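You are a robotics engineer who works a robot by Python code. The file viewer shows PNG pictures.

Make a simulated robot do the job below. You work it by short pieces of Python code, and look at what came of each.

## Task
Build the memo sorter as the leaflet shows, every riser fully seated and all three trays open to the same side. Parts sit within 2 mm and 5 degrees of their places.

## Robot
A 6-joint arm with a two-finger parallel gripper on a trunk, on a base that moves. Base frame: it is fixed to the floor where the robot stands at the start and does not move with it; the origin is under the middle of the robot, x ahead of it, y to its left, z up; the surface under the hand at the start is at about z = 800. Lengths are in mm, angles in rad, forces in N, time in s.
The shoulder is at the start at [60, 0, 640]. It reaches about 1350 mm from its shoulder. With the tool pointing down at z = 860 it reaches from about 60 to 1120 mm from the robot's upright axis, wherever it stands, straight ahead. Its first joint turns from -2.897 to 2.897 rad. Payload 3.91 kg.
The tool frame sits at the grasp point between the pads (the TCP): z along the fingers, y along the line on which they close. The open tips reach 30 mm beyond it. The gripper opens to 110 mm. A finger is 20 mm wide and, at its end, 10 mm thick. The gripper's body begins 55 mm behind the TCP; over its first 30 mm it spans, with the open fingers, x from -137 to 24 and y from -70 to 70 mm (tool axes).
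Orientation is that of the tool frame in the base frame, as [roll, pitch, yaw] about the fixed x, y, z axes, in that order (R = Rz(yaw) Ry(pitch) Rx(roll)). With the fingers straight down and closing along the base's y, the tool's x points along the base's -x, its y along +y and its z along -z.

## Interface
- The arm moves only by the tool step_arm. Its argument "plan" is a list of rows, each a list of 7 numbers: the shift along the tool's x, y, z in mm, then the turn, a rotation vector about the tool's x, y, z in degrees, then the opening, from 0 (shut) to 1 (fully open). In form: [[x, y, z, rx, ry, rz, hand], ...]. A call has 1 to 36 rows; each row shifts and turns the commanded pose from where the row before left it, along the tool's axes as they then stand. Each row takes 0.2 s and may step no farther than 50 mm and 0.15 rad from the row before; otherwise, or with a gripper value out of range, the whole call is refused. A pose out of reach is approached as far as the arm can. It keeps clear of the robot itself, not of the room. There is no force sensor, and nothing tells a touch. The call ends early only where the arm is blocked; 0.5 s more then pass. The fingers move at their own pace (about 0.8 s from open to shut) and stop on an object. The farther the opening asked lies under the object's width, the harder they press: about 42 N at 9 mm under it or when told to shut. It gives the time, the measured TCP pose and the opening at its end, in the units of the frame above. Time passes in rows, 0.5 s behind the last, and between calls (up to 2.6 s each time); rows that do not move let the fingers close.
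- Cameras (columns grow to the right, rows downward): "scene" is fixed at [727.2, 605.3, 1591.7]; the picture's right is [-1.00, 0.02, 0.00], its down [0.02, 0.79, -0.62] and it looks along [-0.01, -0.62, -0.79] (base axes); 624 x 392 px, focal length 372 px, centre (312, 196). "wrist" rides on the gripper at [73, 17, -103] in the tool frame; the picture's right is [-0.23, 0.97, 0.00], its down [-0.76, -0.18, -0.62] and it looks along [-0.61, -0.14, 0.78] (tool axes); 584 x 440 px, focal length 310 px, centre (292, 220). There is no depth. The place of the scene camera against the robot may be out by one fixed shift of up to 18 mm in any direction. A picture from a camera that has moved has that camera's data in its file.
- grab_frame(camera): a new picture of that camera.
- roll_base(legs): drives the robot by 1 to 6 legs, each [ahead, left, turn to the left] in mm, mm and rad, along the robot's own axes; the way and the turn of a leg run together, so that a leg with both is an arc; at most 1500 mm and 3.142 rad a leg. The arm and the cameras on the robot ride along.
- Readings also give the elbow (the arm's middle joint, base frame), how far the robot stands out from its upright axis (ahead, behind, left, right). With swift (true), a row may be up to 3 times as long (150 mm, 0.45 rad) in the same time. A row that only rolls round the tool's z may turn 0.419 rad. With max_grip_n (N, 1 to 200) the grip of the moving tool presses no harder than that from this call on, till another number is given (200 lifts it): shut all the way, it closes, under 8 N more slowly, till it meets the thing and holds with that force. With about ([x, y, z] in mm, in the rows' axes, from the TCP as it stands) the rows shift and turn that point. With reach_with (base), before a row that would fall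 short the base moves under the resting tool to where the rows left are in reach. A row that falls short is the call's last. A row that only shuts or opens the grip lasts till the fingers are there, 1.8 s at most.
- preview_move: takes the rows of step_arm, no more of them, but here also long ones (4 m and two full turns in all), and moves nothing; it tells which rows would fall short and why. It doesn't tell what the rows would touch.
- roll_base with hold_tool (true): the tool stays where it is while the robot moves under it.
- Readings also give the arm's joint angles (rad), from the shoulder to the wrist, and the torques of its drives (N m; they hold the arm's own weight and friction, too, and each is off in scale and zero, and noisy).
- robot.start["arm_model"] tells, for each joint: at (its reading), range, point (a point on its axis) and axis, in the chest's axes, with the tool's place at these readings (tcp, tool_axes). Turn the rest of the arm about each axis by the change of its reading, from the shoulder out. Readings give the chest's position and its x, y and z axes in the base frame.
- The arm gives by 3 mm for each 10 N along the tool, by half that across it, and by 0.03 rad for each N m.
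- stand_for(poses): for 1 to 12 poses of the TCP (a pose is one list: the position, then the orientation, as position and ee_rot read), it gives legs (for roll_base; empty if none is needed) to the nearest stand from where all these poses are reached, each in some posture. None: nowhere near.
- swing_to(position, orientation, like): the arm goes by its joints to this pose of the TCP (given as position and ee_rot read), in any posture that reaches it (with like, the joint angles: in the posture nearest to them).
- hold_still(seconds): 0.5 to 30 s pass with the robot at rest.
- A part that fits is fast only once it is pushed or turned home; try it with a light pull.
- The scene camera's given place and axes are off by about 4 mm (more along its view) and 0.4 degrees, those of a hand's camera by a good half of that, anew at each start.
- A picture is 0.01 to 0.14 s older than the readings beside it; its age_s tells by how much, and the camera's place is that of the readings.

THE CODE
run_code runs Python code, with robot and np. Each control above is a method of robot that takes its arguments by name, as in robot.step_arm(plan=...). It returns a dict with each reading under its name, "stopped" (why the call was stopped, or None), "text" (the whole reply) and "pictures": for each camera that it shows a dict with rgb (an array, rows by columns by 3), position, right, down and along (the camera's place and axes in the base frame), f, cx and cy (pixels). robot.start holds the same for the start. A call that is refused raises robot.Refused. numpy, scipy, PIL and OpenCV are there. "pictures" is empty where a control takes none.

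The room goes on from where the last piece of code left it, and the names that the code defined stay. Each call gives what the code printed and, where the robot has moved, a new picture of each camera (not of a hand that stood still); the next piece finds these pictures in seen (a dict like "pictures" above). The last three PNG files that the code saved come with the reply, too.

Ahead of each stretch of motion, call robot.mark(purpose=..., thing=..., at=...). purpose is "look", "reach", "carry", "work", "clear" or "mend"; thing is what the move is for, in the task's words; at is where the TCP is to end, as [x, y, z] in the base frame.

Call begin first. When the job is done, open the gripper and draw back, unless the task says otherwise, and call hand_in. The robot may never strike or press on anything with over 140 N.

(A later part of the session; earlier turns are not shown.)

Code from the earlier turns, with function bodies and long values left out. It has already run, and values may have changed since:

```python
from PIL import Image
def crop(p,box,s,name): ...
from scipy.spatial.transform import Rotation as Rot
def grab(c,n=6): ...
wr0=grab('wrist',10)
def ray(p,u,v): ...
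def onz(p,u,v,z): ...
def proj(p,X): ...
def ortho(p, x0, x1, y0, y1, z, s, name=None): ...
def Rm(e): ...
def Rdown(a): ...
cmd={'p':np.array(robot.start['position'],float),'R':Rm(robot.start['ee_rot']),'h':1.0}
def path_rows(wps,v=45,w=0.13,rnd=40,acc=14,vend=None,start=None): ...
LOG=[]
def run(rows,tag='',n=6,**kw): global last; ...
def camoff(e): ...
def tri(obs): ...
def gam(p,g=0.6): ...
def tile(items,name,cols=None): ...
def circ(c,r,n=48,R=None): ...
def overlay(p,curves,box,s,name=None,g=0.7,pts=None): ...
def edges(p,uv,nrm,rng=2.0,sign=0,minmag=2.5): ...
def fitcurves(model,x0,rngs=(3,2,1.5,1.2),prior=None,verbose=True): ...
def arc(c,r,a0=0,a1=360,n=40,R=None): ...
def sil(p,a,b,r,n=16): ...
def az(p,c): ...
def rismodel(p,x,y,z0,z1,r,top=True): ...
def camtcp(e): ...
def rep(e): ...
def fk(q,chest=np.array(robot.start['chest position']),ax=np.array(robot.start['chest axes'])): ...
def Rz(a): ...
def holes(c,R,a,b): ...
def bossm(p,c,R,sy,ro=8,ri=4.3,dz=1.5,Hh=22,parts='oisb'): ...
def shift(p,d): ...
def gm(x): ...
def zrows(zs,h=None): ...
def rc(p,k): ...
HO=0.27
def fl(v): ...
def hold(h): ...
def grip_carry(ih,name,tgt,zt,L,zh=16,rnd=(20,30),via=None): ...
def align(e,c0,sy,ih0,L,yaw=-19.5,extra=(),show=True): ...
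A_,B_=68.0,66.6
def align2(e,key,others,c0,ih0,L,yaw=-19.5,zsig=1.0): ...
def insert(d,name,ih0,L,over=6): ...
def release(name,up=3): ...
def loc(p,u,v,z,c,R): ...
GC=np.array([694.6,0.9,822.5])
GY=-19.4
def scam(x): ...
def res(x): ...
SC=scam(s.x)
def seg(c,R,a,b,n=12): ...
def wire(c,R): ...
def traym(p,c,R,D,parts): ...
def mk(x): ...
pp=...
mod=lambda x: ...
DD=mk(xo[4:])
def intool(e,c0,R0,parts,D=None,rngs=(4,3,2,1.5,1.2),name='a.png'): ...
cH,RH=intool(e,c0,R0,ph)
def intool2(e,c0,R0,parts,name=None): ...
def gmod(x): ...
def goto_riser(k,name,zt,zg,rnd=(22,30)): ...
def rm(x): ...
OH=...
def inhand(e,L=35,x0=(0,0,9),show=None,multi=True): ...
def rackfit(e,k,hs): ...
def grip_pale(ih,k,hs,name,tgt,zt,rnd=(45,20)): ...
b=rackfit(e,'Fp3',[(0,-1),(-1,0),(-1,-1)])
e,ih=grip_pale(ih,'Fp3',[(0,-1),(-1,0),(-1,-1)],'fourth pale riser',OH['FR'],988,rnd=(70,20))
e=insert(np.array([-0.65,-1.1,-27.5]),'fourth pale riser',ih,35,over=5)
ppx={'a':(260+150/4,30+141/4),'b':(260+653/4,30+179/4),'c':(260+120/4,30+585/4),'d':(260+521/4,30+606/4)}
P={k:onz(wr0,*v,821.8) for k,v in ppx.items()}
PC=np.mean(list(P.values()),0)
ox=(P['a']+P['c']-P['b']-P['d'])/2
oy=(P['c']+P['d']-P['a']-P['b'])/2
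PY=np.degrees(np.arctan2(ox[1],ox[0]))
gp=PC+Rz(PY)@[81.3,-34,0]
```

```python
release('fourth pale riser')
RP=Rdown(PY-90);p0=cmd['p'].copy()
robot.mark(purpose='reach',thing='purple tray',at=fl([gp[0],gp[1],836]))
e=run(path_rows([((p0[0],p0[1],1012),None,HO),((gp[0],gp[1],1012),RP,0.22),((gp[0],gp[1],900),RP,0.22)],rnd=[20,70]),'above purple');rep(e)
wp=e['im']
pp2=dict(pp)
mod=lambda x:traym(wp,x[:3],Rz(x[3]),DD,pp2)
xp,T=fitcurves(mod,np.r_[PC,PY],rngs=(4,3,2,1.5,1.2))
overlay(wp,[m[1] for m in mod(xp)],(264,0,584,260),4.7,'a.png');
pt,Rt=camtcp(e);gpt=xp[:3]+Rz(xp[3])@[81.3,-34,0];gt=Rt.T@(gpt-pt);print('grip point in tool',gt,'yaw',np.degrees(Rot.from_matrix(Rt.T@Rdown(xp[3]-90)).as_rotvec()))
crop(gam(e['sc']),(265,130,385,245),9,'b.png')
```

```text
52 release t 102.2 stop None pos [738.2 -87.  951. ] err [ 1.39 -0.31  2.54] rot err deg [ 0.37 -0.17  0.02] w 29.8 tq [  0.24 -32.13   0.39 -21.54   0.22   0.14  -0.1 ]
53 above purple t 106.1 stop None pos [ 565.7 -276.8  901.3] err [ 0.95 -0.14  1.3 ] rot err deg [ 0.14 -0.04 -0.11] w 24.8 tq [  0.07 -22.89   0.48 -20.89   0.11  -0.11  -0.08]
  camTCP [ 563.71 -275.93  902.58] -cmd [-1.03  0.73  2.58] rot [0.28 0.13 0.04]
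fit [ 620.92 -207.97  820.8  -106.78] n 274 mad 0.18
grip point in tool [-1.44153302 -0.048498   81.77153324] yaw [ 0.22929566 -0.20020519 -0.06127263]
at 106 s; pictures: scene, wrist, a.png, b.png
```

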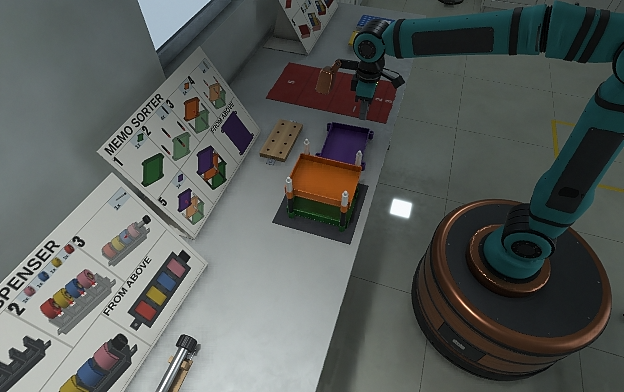

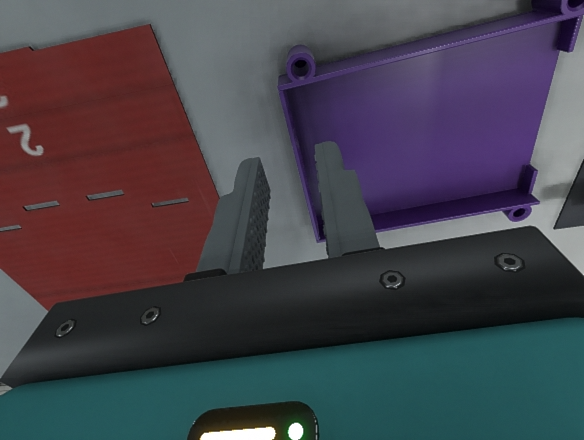

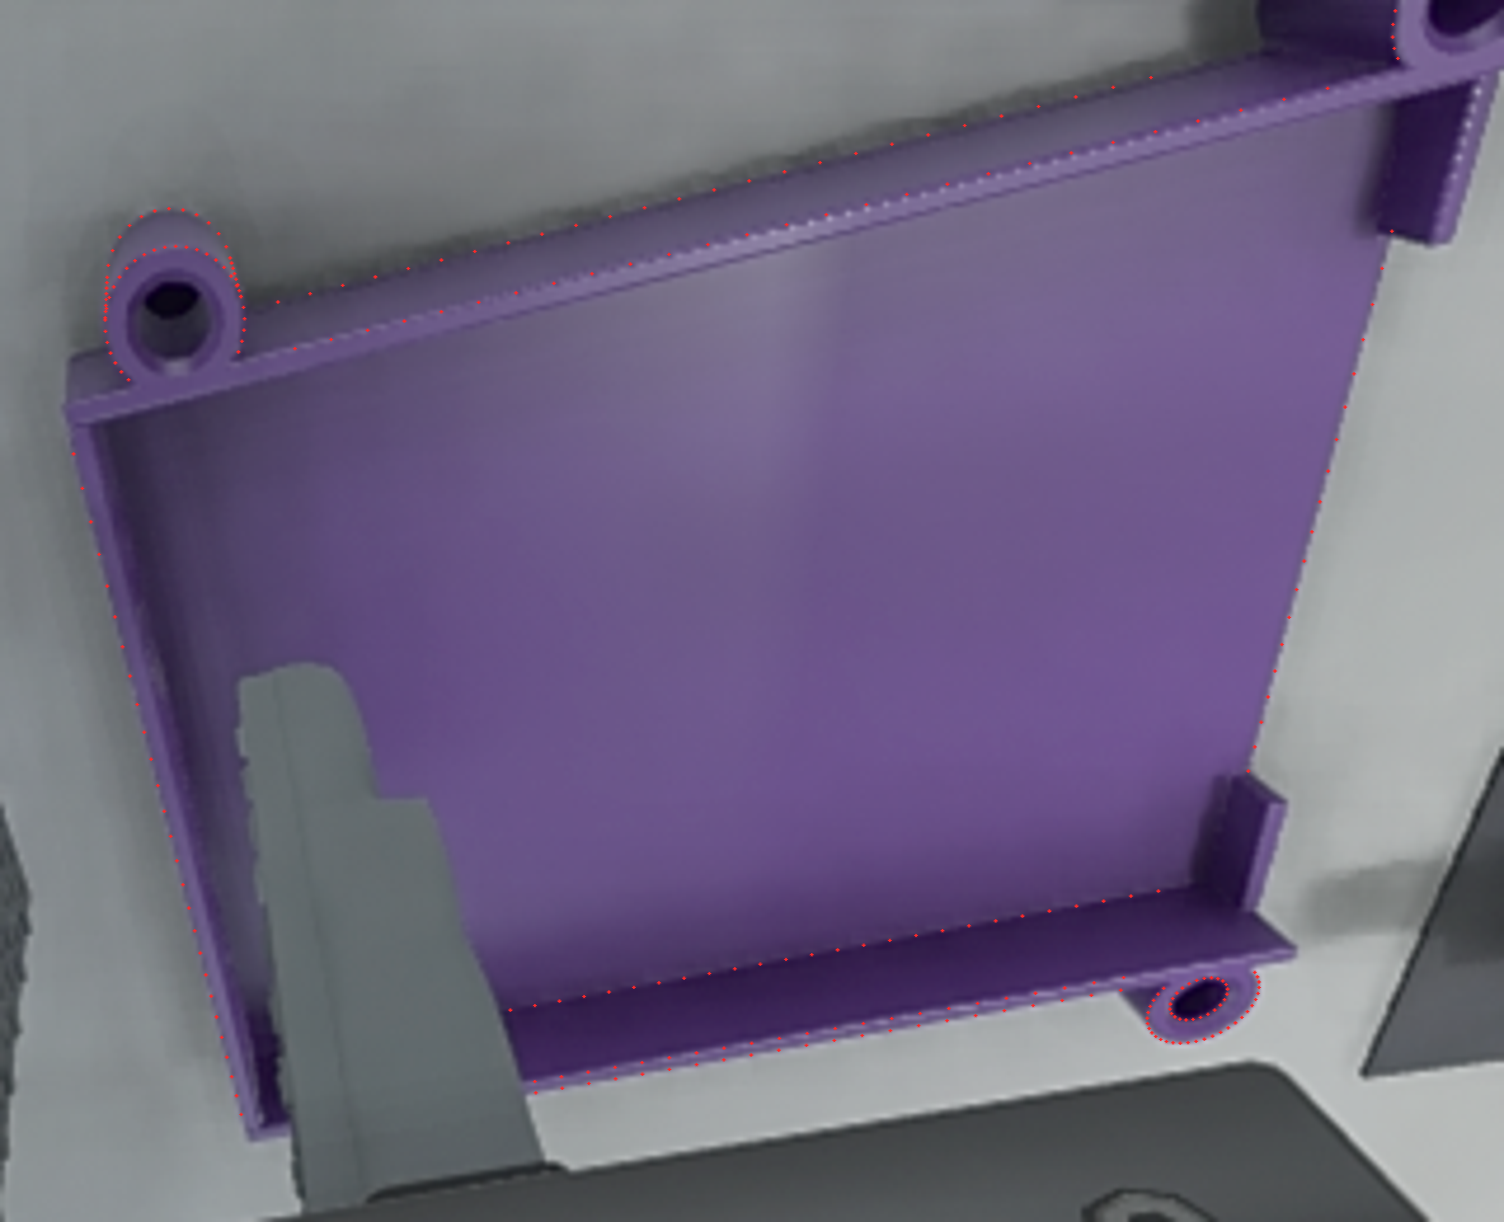

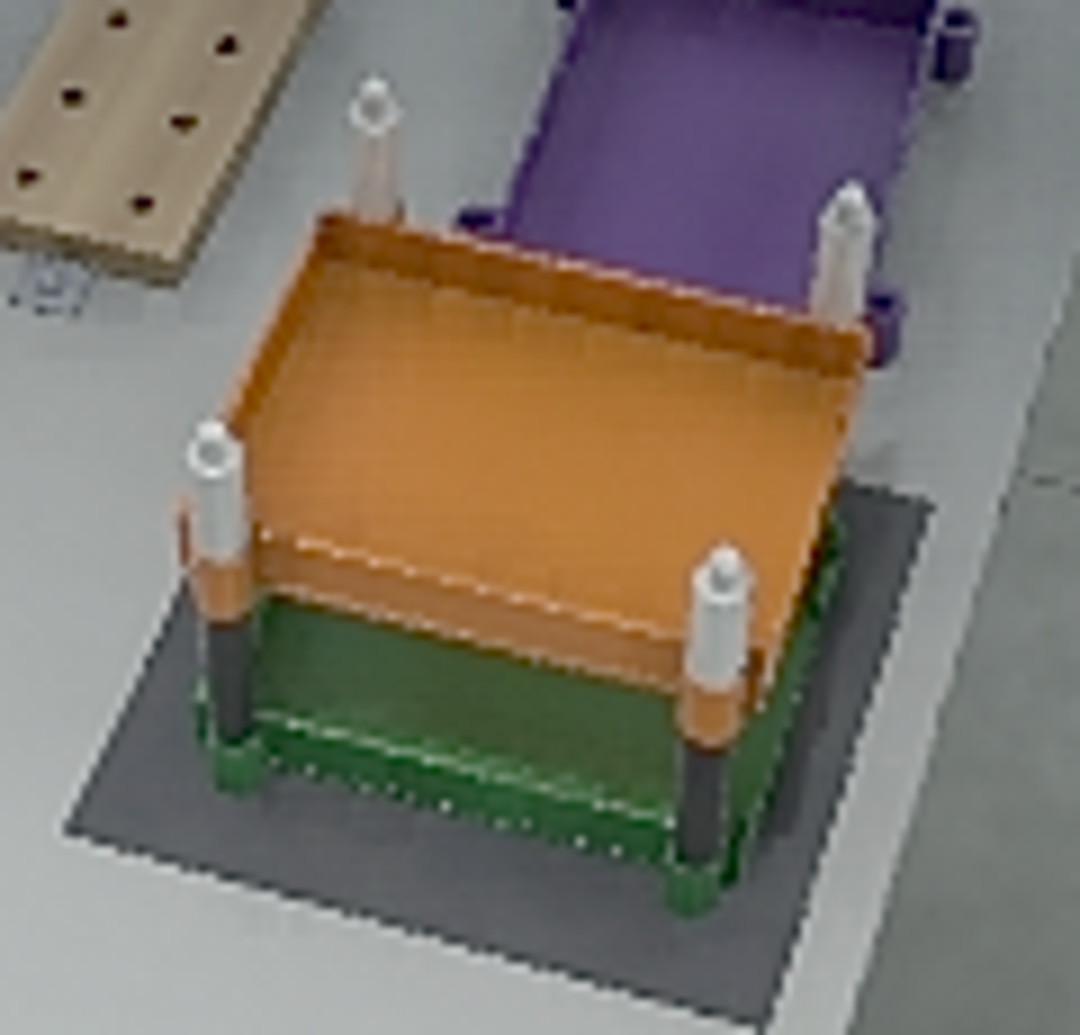

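```python
p0=cmd['p'].copy()
robot.mark(purpose='reach',thing='purple tray',at=fl(p0+[0,0,-64.5]))
e=run(path_rows([(p0+[0,0,-64.5],None,0.16)],v=22,acc=8)+hold(0),'grip purple');rep(e)
c0=Rt.T@(xp[:3]-pt)-[0,0,64.5];R0=Rt.T@Rz(xp[3])
cP,RPh=intool(e,c0,R0,{'FR':'osb','Ro':(-30,55),'Rb':(-40,55),'Bo':(-55,-42),'Lf':(-72,-52)});print(cP,RPh.round(4))
```

```text
54 grip purple t 108.2 stop None pos [ 564.9 -276.3  836.3] err [0.15 0.36 0.8 ] rot err deg [ 0.3   0.27 -0.17] w 0.0 tq [ -0.29 -24.94   0.27 -20.36   0.1   -0.13  -0.02]
  camTCP [ 564.52 -275.36  838.21] -cmd [-0.22  1.3   2.71] rot [ 0.29  0.27 -0.01]
fit [-0.62 -1.14 -0.37  0.48  0.14 -0.47] n 10 mad 0.04
[-35.97819393  80.14852625  17.1073205 ] [[-0.0092 -1.      0.0012]
 [-0.9999  0.0093  0.0123]
 [-0.0123 -0.001  -0.9999]]
at 108 s; pictures: scene, wrist, a.png
```

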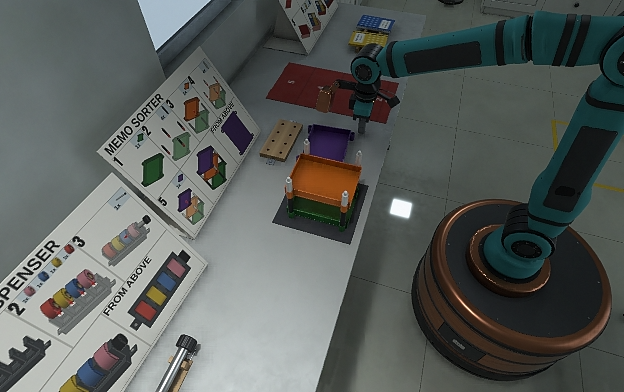

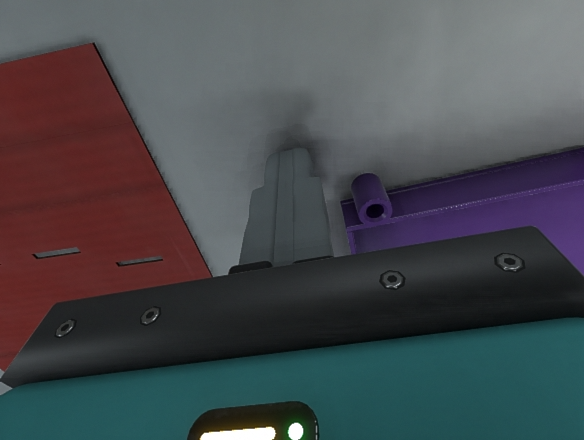

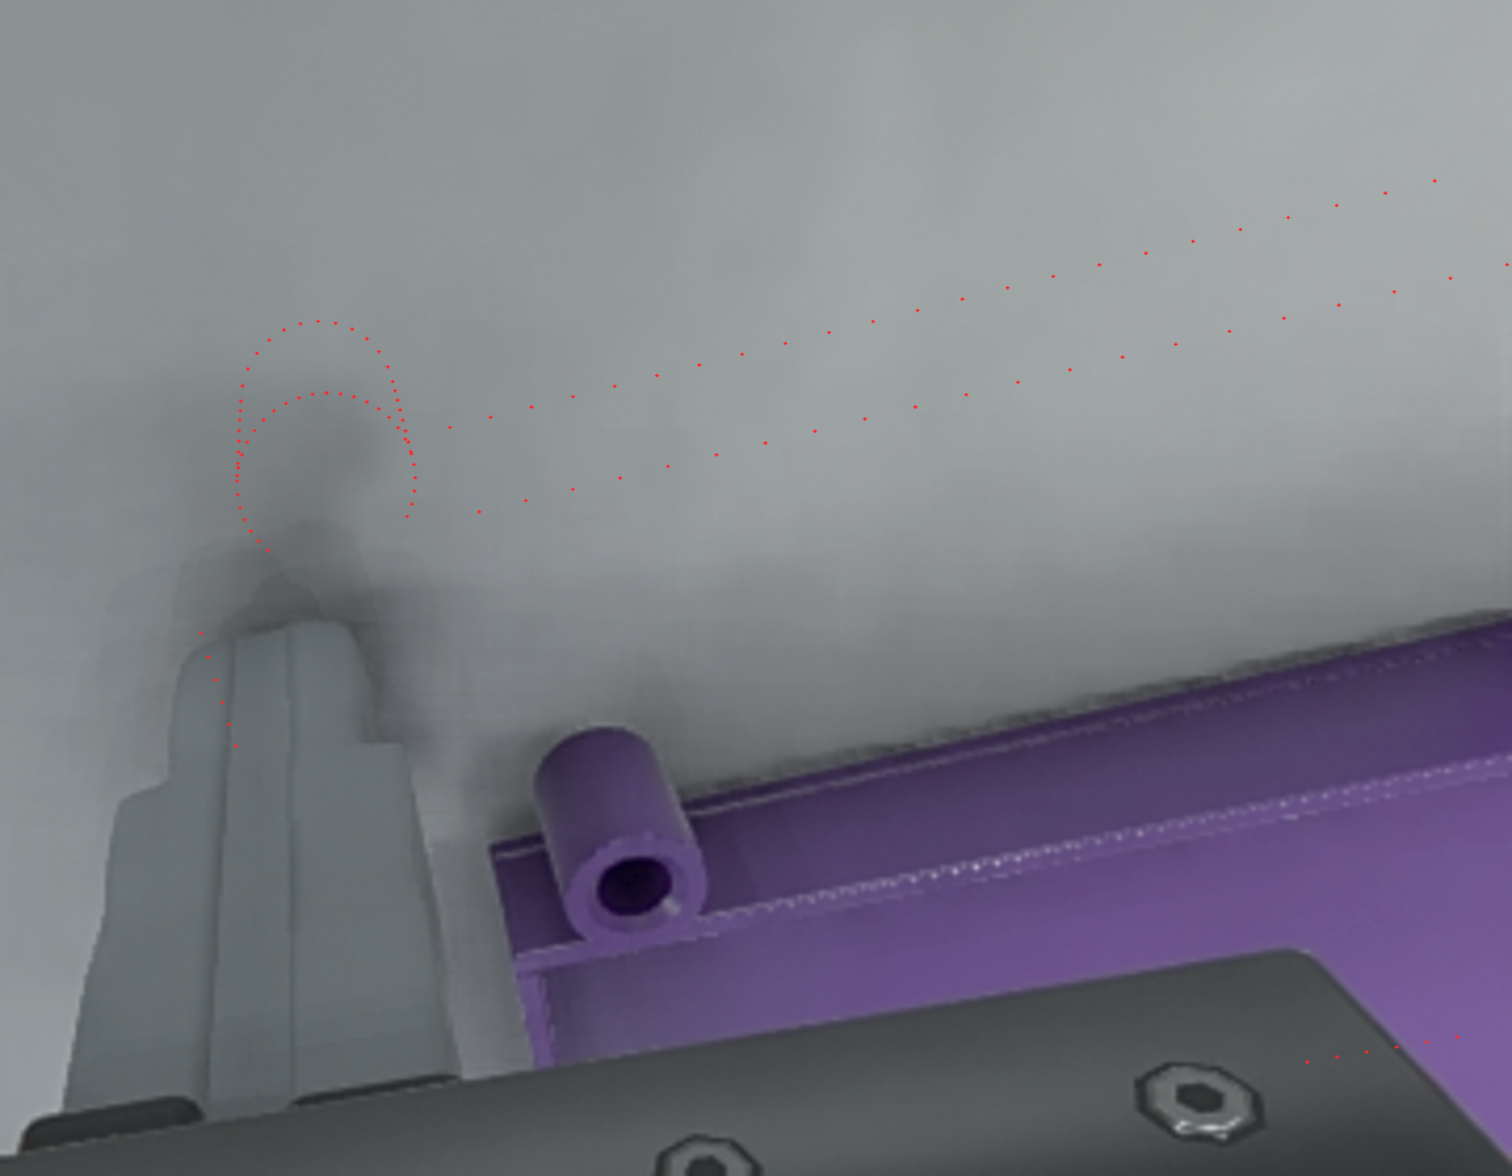

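```python
wp=e['im'];s1=grab('scene',6)
f=onz(wp,224+636/4.2,888/4.2,821);a=onz(wp,224+518/4.2,957/4.2,821);b=onz(wp,224+1512/4.2,755/4.2,821)
y0=np.degrees(np.arctan2(*(a-b)[1::-1]));c=f-Rz(y0)@[A_,-B_,0];print(f,y0,c,c-xp[:3])
mod=lambda x:traym(wp,x[:3],Rz(x[3]),DD,{'FR':'osb','Ro':(-40,55),'Rb':(-50,55),'Bo':(-56,-45)})
xq,T=fitcurves(mod,np.r_[c,y0],rngs=(4,3,2,1.5,1.2),prior=lambda x:[(x[2]-821)*1])
overlay(wp,[m[1] for m in mod(xq)],(324,130,584,270),5.5,'a.png')
im=overlay(dict(SC,rgb=s1['rgb']),[circ(h,8,16) for h in holes(xq[:3],Rz(xq[3]),A_,B_).values()],(265,110,385,245),7)
df=np.clip(np.abs(s1['rgb'].astype(float)-LOG[53]['sc']['rgb'])*4,0,255).astype(np.uint8)
im2=np.array(Image.fromarray(df).crop((265,110,385,245)).resize((840,945),Image.BICUBIC))
Image.fromarray(np.hstack([im,im2])).save('b.png')
H2=holes(xq[:3],Rz(xq[3]),A_,B_);print(H2)
for k in H2: print(k,(Rz(GY).T@(H2[k]-GC)).round(1))
print(last['text'])
```

```text
[ 596.75343137 -247.7222114   821.        ] -105.08714173615739 [ 678.7573731  -199.40126831  821.        ] [57.84207995  8.57001354  0.19529826]
fit [ 678.9  -198.4   821.08 -104.15] n 88 mad 0.34
{'FR': array([ 597.69607925, -248.05116407,  821.08178043]), 'FL': array([ 726.85224513, -280.62300491,  821.08178043]), 'NR': array([ 630.95261345, -116.18000371,  821.08178043]), 'NL': array([ 760.10877932, -148.75184456,  821.08178043])}
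FR [  -8.7 -267.    -1.4]
FL [ 123.9 -254.8   -1.4]
NR [ -21.1 -131.6   -1.4]
NL [ 111.5 -119.4   -1.4]
time_s: 108.2
position: [564.9, -276.3, 836.3]
ee_rot: [3.138, -0.006, 2.844]
grip_width: 0.0
joint angles: [0.503, 0.021, 0.0, 1.984, 0.003, 1.14, -0.208]
joint torques: [-0.29, -24.94, 0.27, -20.36, 0.1, -0.13, -0.02]
elbow: [112.2, -27.7, 1232.1]
joints allow a turn about the tool's z of: [3.142, -2.793]
robot x, y, heading: [0.3, 1.2, 0.004]
stands out: [716.0, 305.0, 305.0, 344.0]
chest position: [61.5, -1.1, 639.5]
chest axes: [[1.0, 0.0, -0.0028], [0.0, 1.0, 0.001], [0.0028, -0.001, 1.0]]
at 108 s; pictures: a.png, b.png
```

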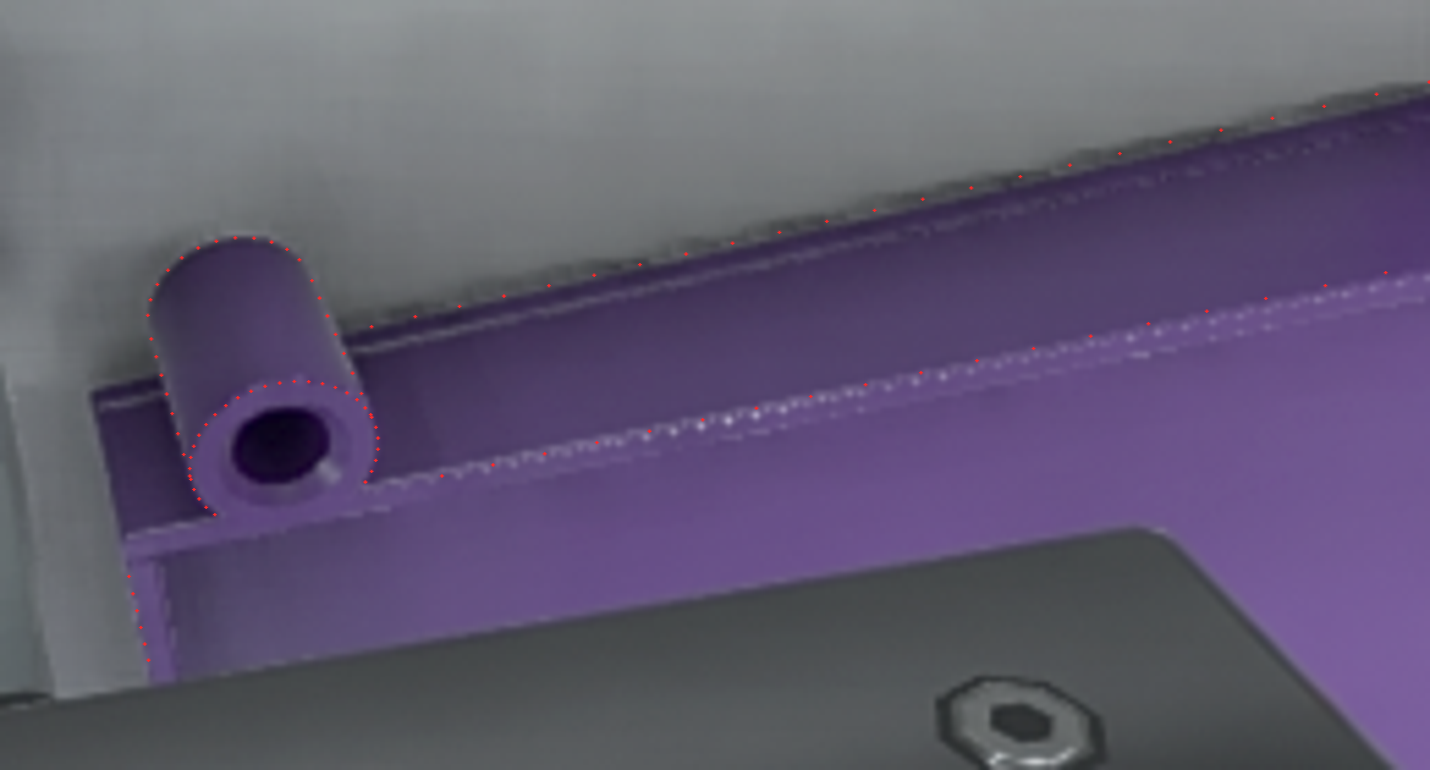

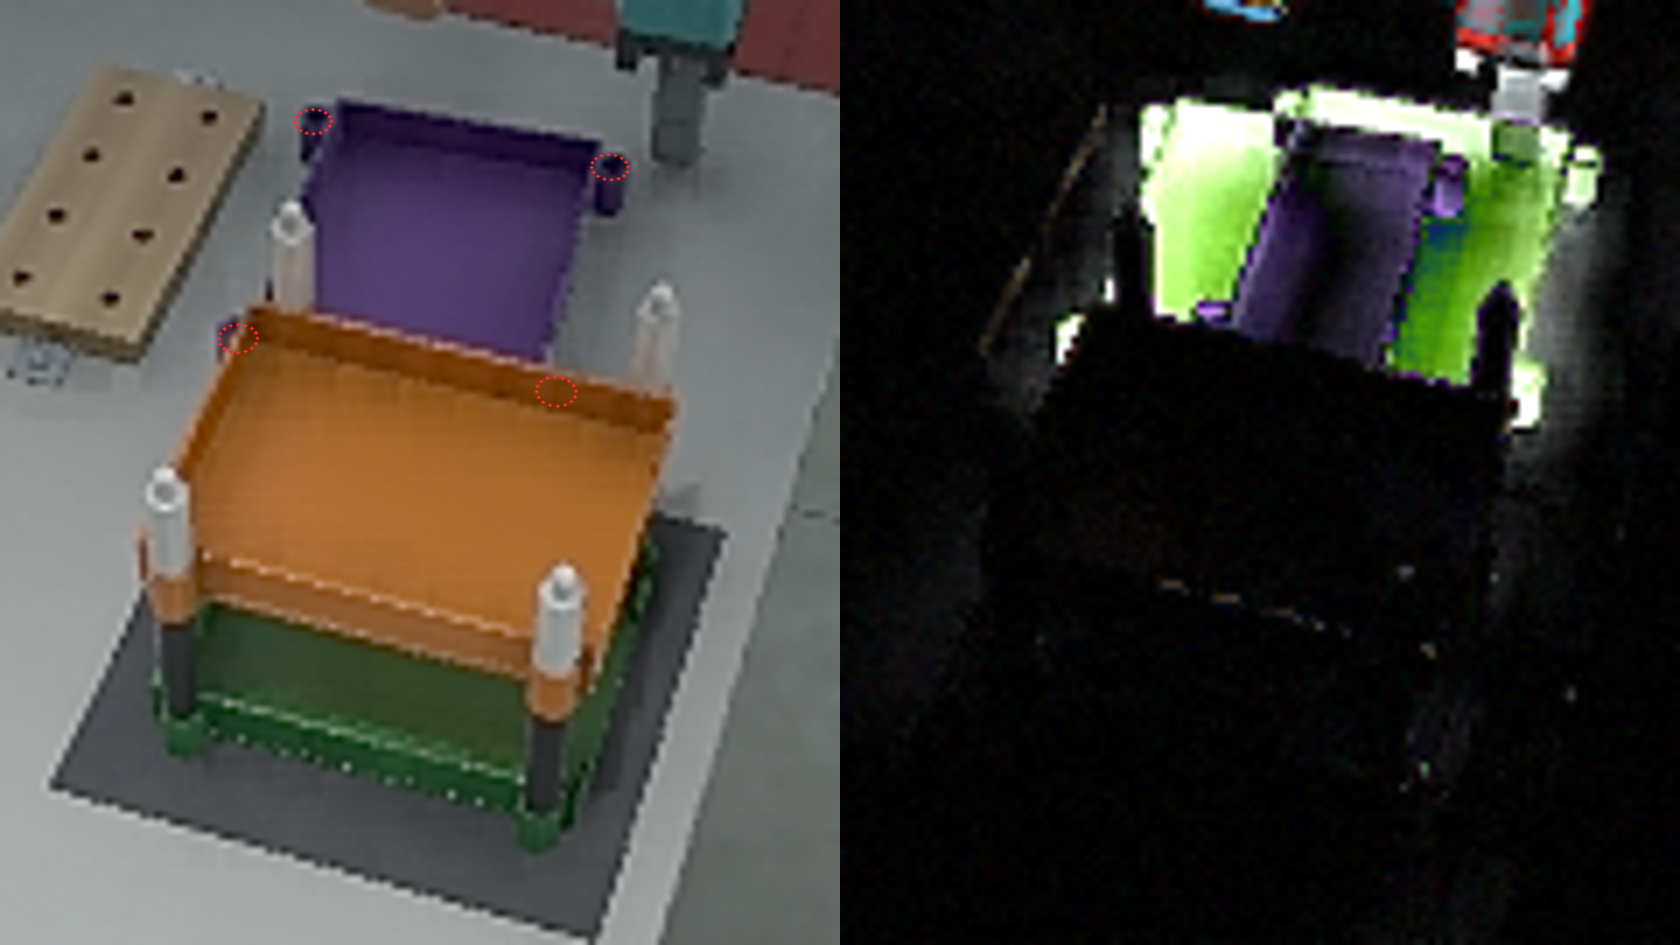

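```python
PC=np.array([678.8,-199.0,821.0]);PY=-104.8
gp=PC+Rz(PY)@[81.3,-34,0];RP=Rdown(PY-90);p0=cmd['p'].copy()
robot.mark(purpose='mend',thing='purple tray',at=fl([gp[0],gp[1],836]))
e=run(path_rows([((p0[0],p0[1],882),None,0.05),((gp[0],gp[1],882),RP,0.24)],v=30,acc=10,rnd=[16]),'above purple 2');rep(e)
wp=e['im']
mod=lambda x:traym(wp,x[:3],Rz(x[3]),DD,{'FR':'osb','NL':'oI','Ro':(-50,55),'Lo':(-55,35),'Li':(-55,35),'Lf':(-70,35),'Bo':(-55,40),'Ff':(-20,38)})
xp,T=fitcurves(mod,np.r_[PC,PY],rngs=(4,3,2,1.5,1.2))
overlay(wp,[m[1] for m in mod(xp)],(264,0,584,260),4.7,'a.png');
pt,Rt=camtcp(e);gpt=xp[:3]+Rz(xp[3])@[81.3,-34,0];gt=Rt.T@(gpt-pt);print('grip point in tool',gt,'yaw',np.degrees(Rot.from_matrix(Rt.T@Rdown(xp[3]-90)).as_rotvec()))
```

```text
55 above purple 2 t 109.9 stop None pos [ 626.3 -269.7  883.5] err [ 1.14 -0.78  1.5 ] rot err deg [ 0.06  0.34 -0.3 ] w 26.7 tq [  0.23 -27.75   0.3  -21.4    0.18  -0.13  -0.11]
  camTCP [ 622.58 -268.38  884.06] -cmd [-2.58  0.54  2.06] rot [ 0.1   0.25 -0.02]
fit [ 677.46 -200.44  821.04 -104.96] n 196 mad 0.27
grip point in tool [-1.76063018 -1.53563777 63.01574859] yaw [ 0.03314439 -0.26411838  0.14380275]
at 110 s; pictures: scene, wrist, a.png
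```

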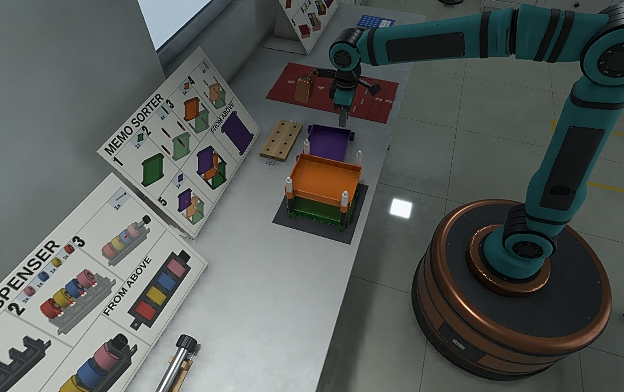

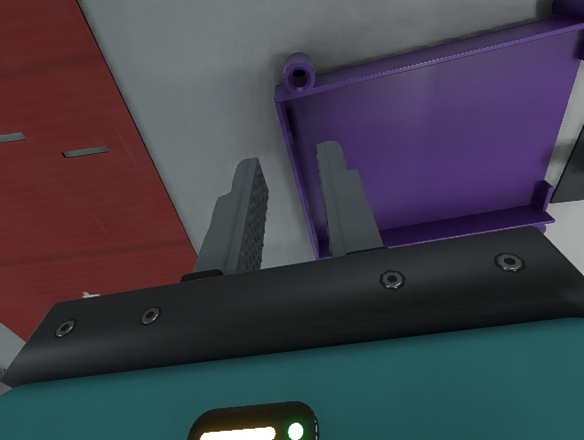

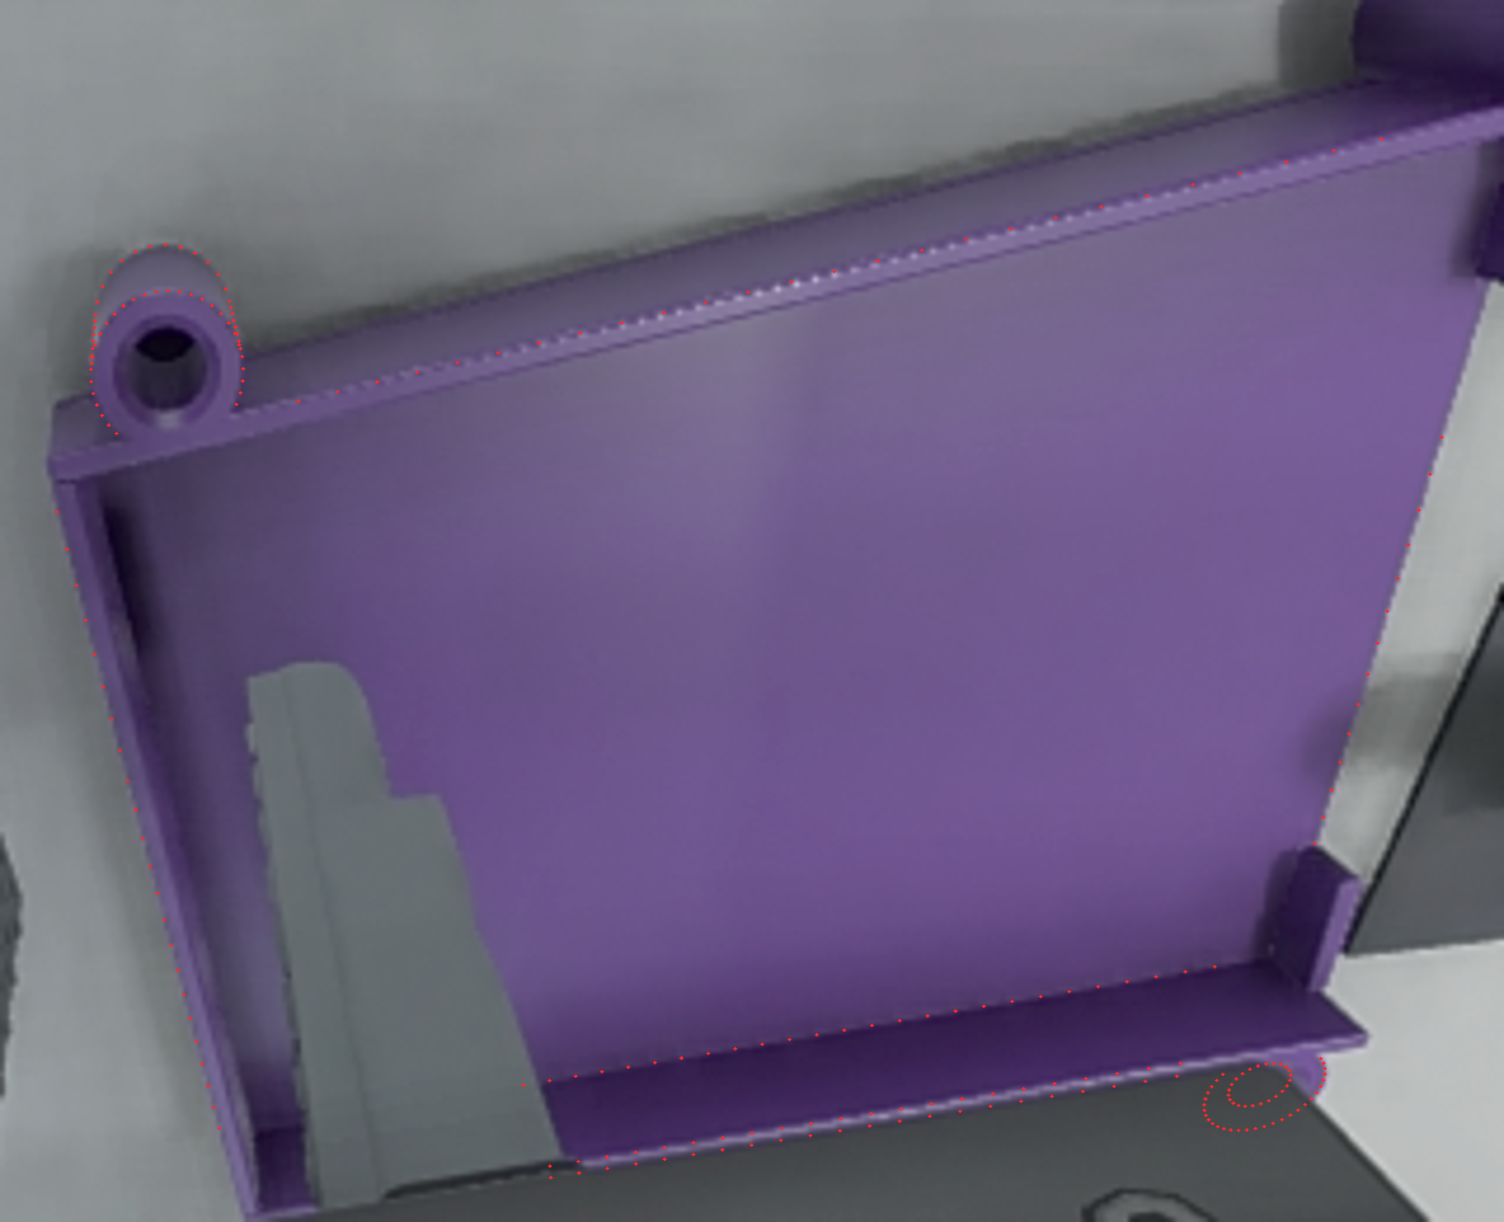

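```python
p0=cmd['p'].copy();t=p0+cmd['R']@[-0.5,-1.8,45.8]
robot.mark(purpose='reach',thing='purple tray',at=fl(t))
e=run(path_rows([(t,None,0.24)],v=16,acc=6),'around purple');rep(e)
c0=Rt.T@(xp[:3]-pt)-[-0.5,-1.8,45.8];R0=Rt.T@Rz(xp[3])
cP,RPh=intool(e,c0,R0,{'FR':'osb','Ro':(-30,55),'Bo':(-55,-20),'Lf':(-72,-52)});print(cP,RPh.round(4),cP+RPh@[81.3,-34,0])
```

```text
56 around purple t 111.3 stop None pos [ 626.8 -271.3  837.4] err [ 1.62 -0.51  1.2 ] rot err deg [ 0.11  0.27 -0.3 ] w 26.7 tq [  0.3  -29.36   0.11 -20.5    0.05  -0.14  -0.07]
  camTCP [ 625.01 -270.74  838.63] -cmd [-0.18  0.05  2.43] rot [ 0.08  0.28 -0.05]
fit [ 1.25  0.77 -1.2  -0.82  1.88 -0.63] n 73 mad 0.27
[-34.21719353  82.24938902  15.90364115] [[-0.0083 -0.9996 -0.0283]
 [-0.9999  0.0086 -0.0137]
 [ 0.0139  0.0281 -0.9995]] [-0.90275096  0.66625655 16.07803095]
at 111 s; pictures: scene, wrist, a.png
```

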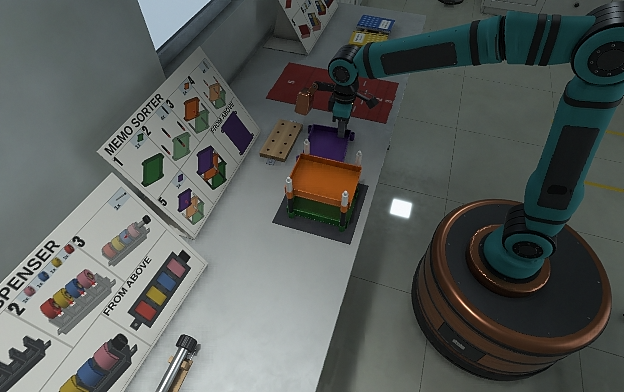

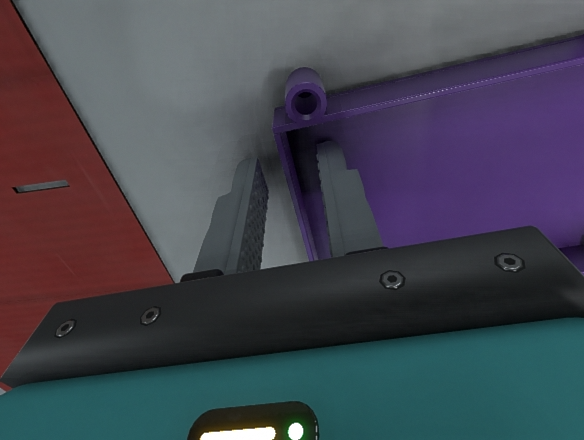

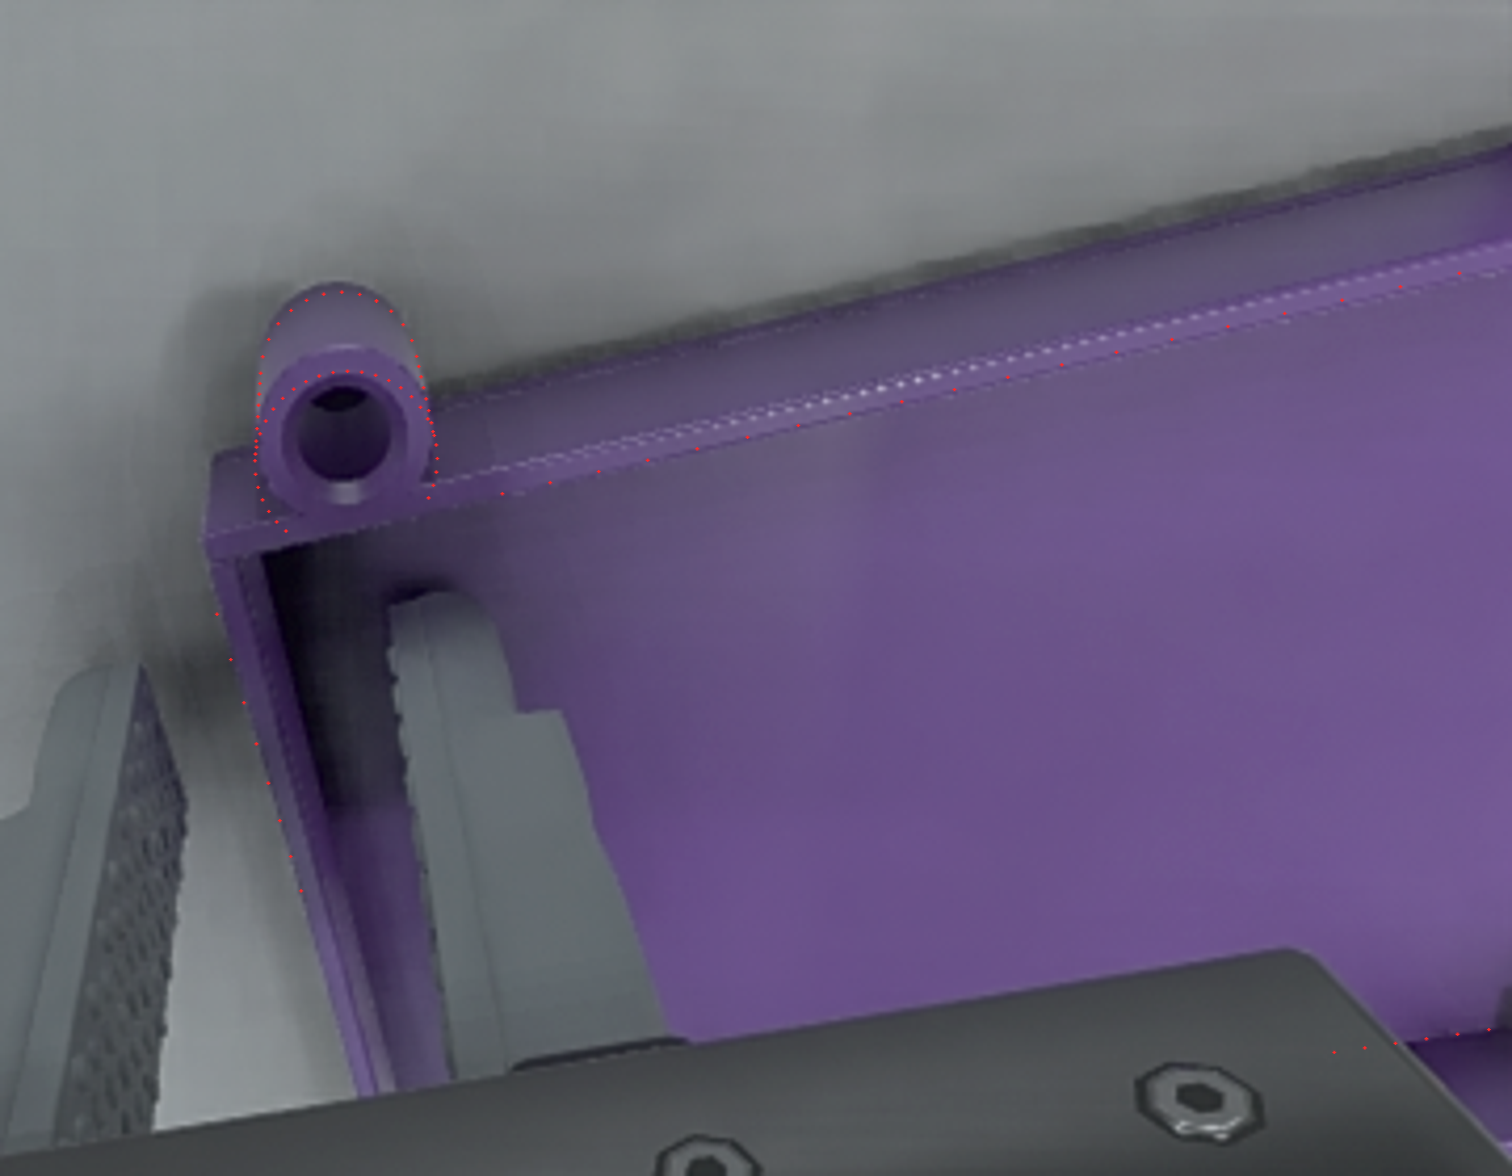

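```python
robot.mark(purpose='reach',thing='purple tray',at=fl(cmd['p']))
e=run(hold(0.07)+hold(0),'grip purple 2');rep(e)
php={'FR':'oisb','Ro':(-30,55),'Ri':(-30,55),'Bo':(-55,-42),'Lf':(-72,-52)}
cP,RPh=intool(e,cH+[1.4,0,0],RH,php,rngs=(2,1.5,1.2));print(cP,RPh.round(4),cP+RPh@[81.3,-34,0])
```

```text
57 grip purple 2 t 112.1 stop None pos [ 624.7 -271.4  837.3] err [-0.48 -0.61  1.1 ] rot err deg [ 0.18 -0.11 -0.07] w 2.3 tq [ -0.19 -29.69   0.5  -21.44   0.13  -0.03  -0.03]
  camTCP [ 623.75 -269.66  838.05] -cmd [-1.44  1.12  1.85] rot [ 0.2  -0.15 -0.07]
fit [-0.61  0.28  0.18  0.57 -0.55 -0.06] n 112 mad 0.2
[-34.15619706  82.11910279  17.14188108] [[-0.0016 -1.      0.0066]
 [-1.      0.0016  0.0043]
 [-0.0043 -0.0066 -1.    ]] [-0.28355136  0.76605567 17.01698999]
at 112 s; pictures: scene, wrist, a.png
```

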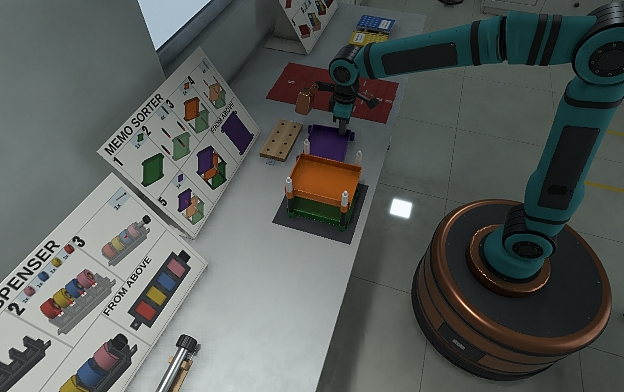

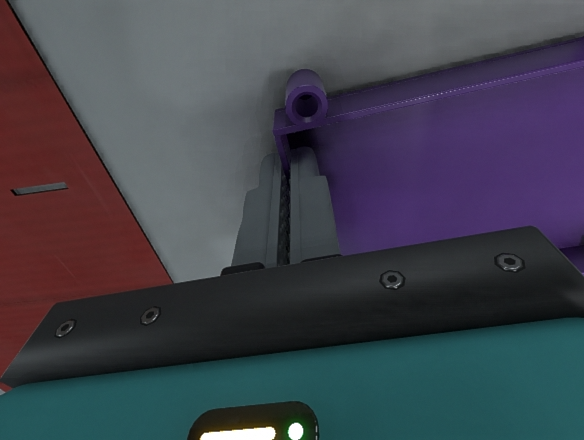

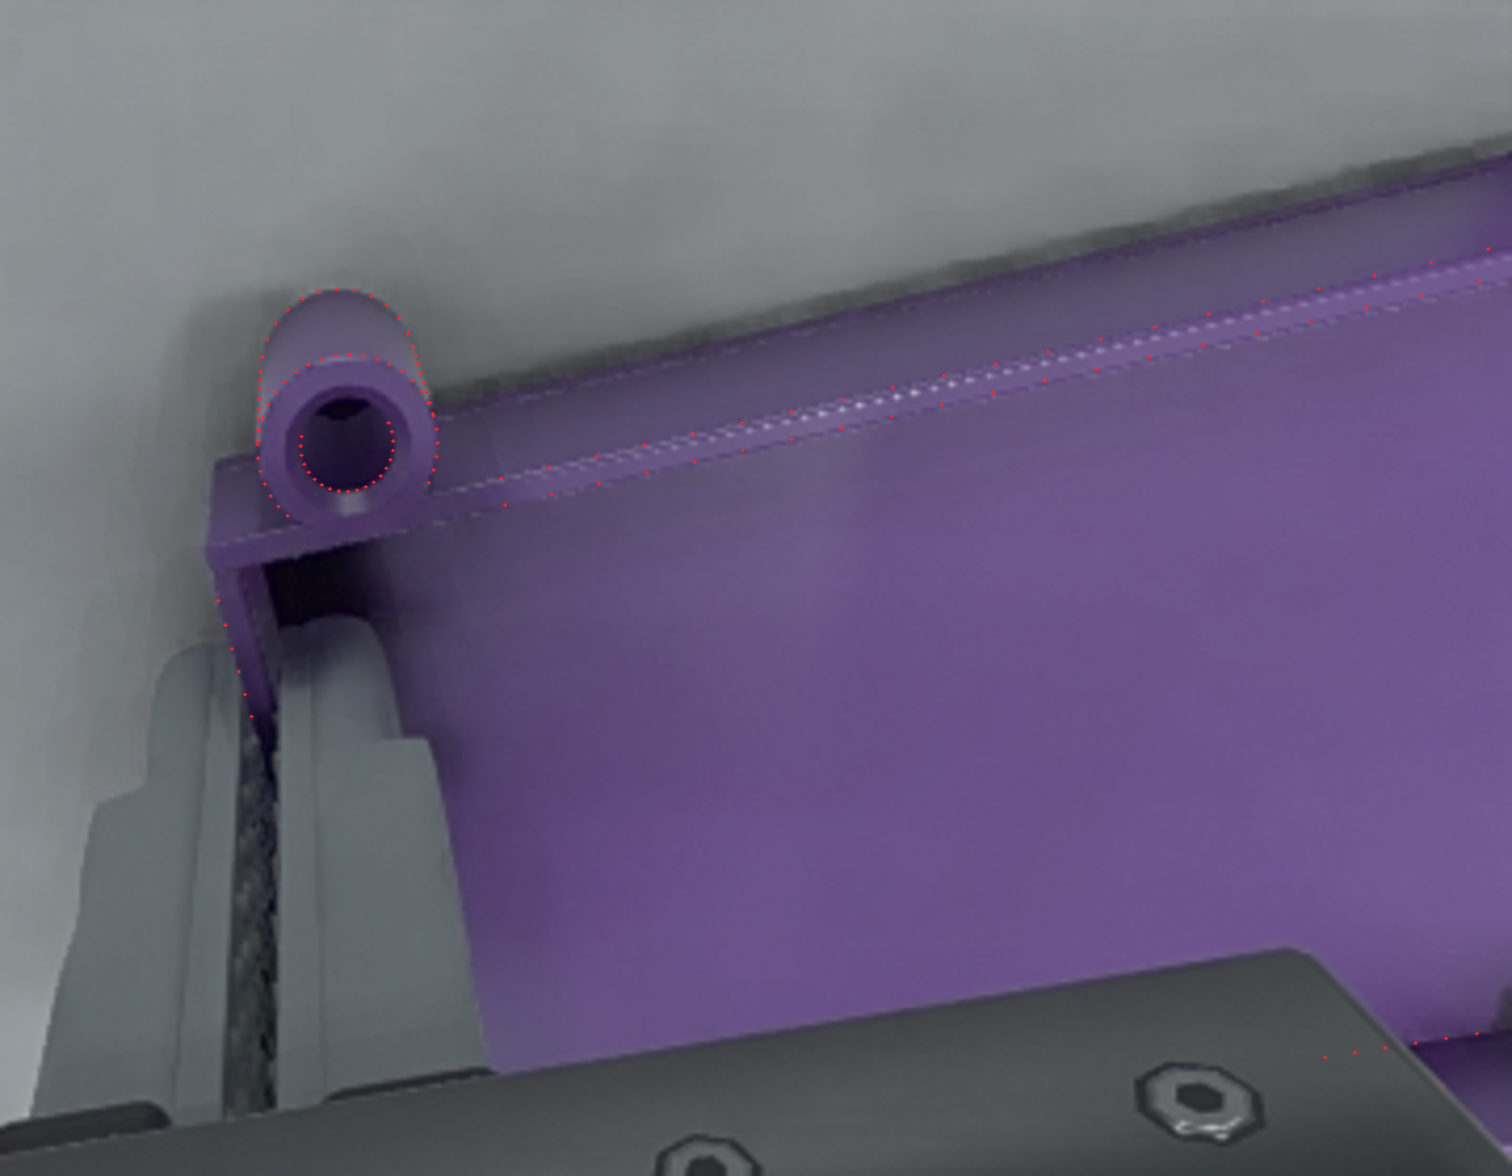

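```python
RF=Rdown(-19.3-90)
seat=np.array([759.9,-60.2,981.7])
p0=cmd['p'].copy()
rows=path_rows([((p0[0],p0[1],1038),None,0),((seat[0],seat[1],1038),RF,0),(seat+[0,0,24],RF,0)],v=36,w=0.115,acc=9,rnd=[30,24]);print(len(rows),robot.preview_move(plan=rows)['text'])
robot.mark(purpose='carry',thing='purple tray',at=fl(seat))
e=run(rows,'hover purple');rep(e)
cP2,RP2=intool2(e,cP,RPh,{'FR':'oisb','Ro':(-30,55),'Ri':(-30,55),'Rb':(-40,55),'Bo':(-55,-42),'Lf':(-72,-52)},'a.png');print(cP2,RP2.round(4))
crop(gam(e['sc']),(265,110,385,245),8,'b.png')
```

```text
22 every row is in reach
58 hover purple t 117.7 stop None pos [ 760.7  -61.1 1008.8] err [ 0.8 -0.9  3.1] rot err deg [-0.13 -0.36 -0.31] w 2.0 tq [  0.43 -34.3    0.28 -21.88   0.24   0.03  -0.09]
  camTCP [ 760.01  -61.83 1008.75] -cmd [ 0.11 -1.63  3.05] rot [-0.13 -0.27 -0.21]
fit [ 0.12 -0.21 -0.01 -0.    0.84  0.27] n 140 mad 0.2
[-34.51206763  81.75236853  17.63504515] [[ 0.003  -1.     -0.0081]
 [-1.     -0.0031  0.0043]
 [-0.0043  0.0081 -1.    ]]
at 118 s; pictures: scene, wrist, a.png, b.png
```

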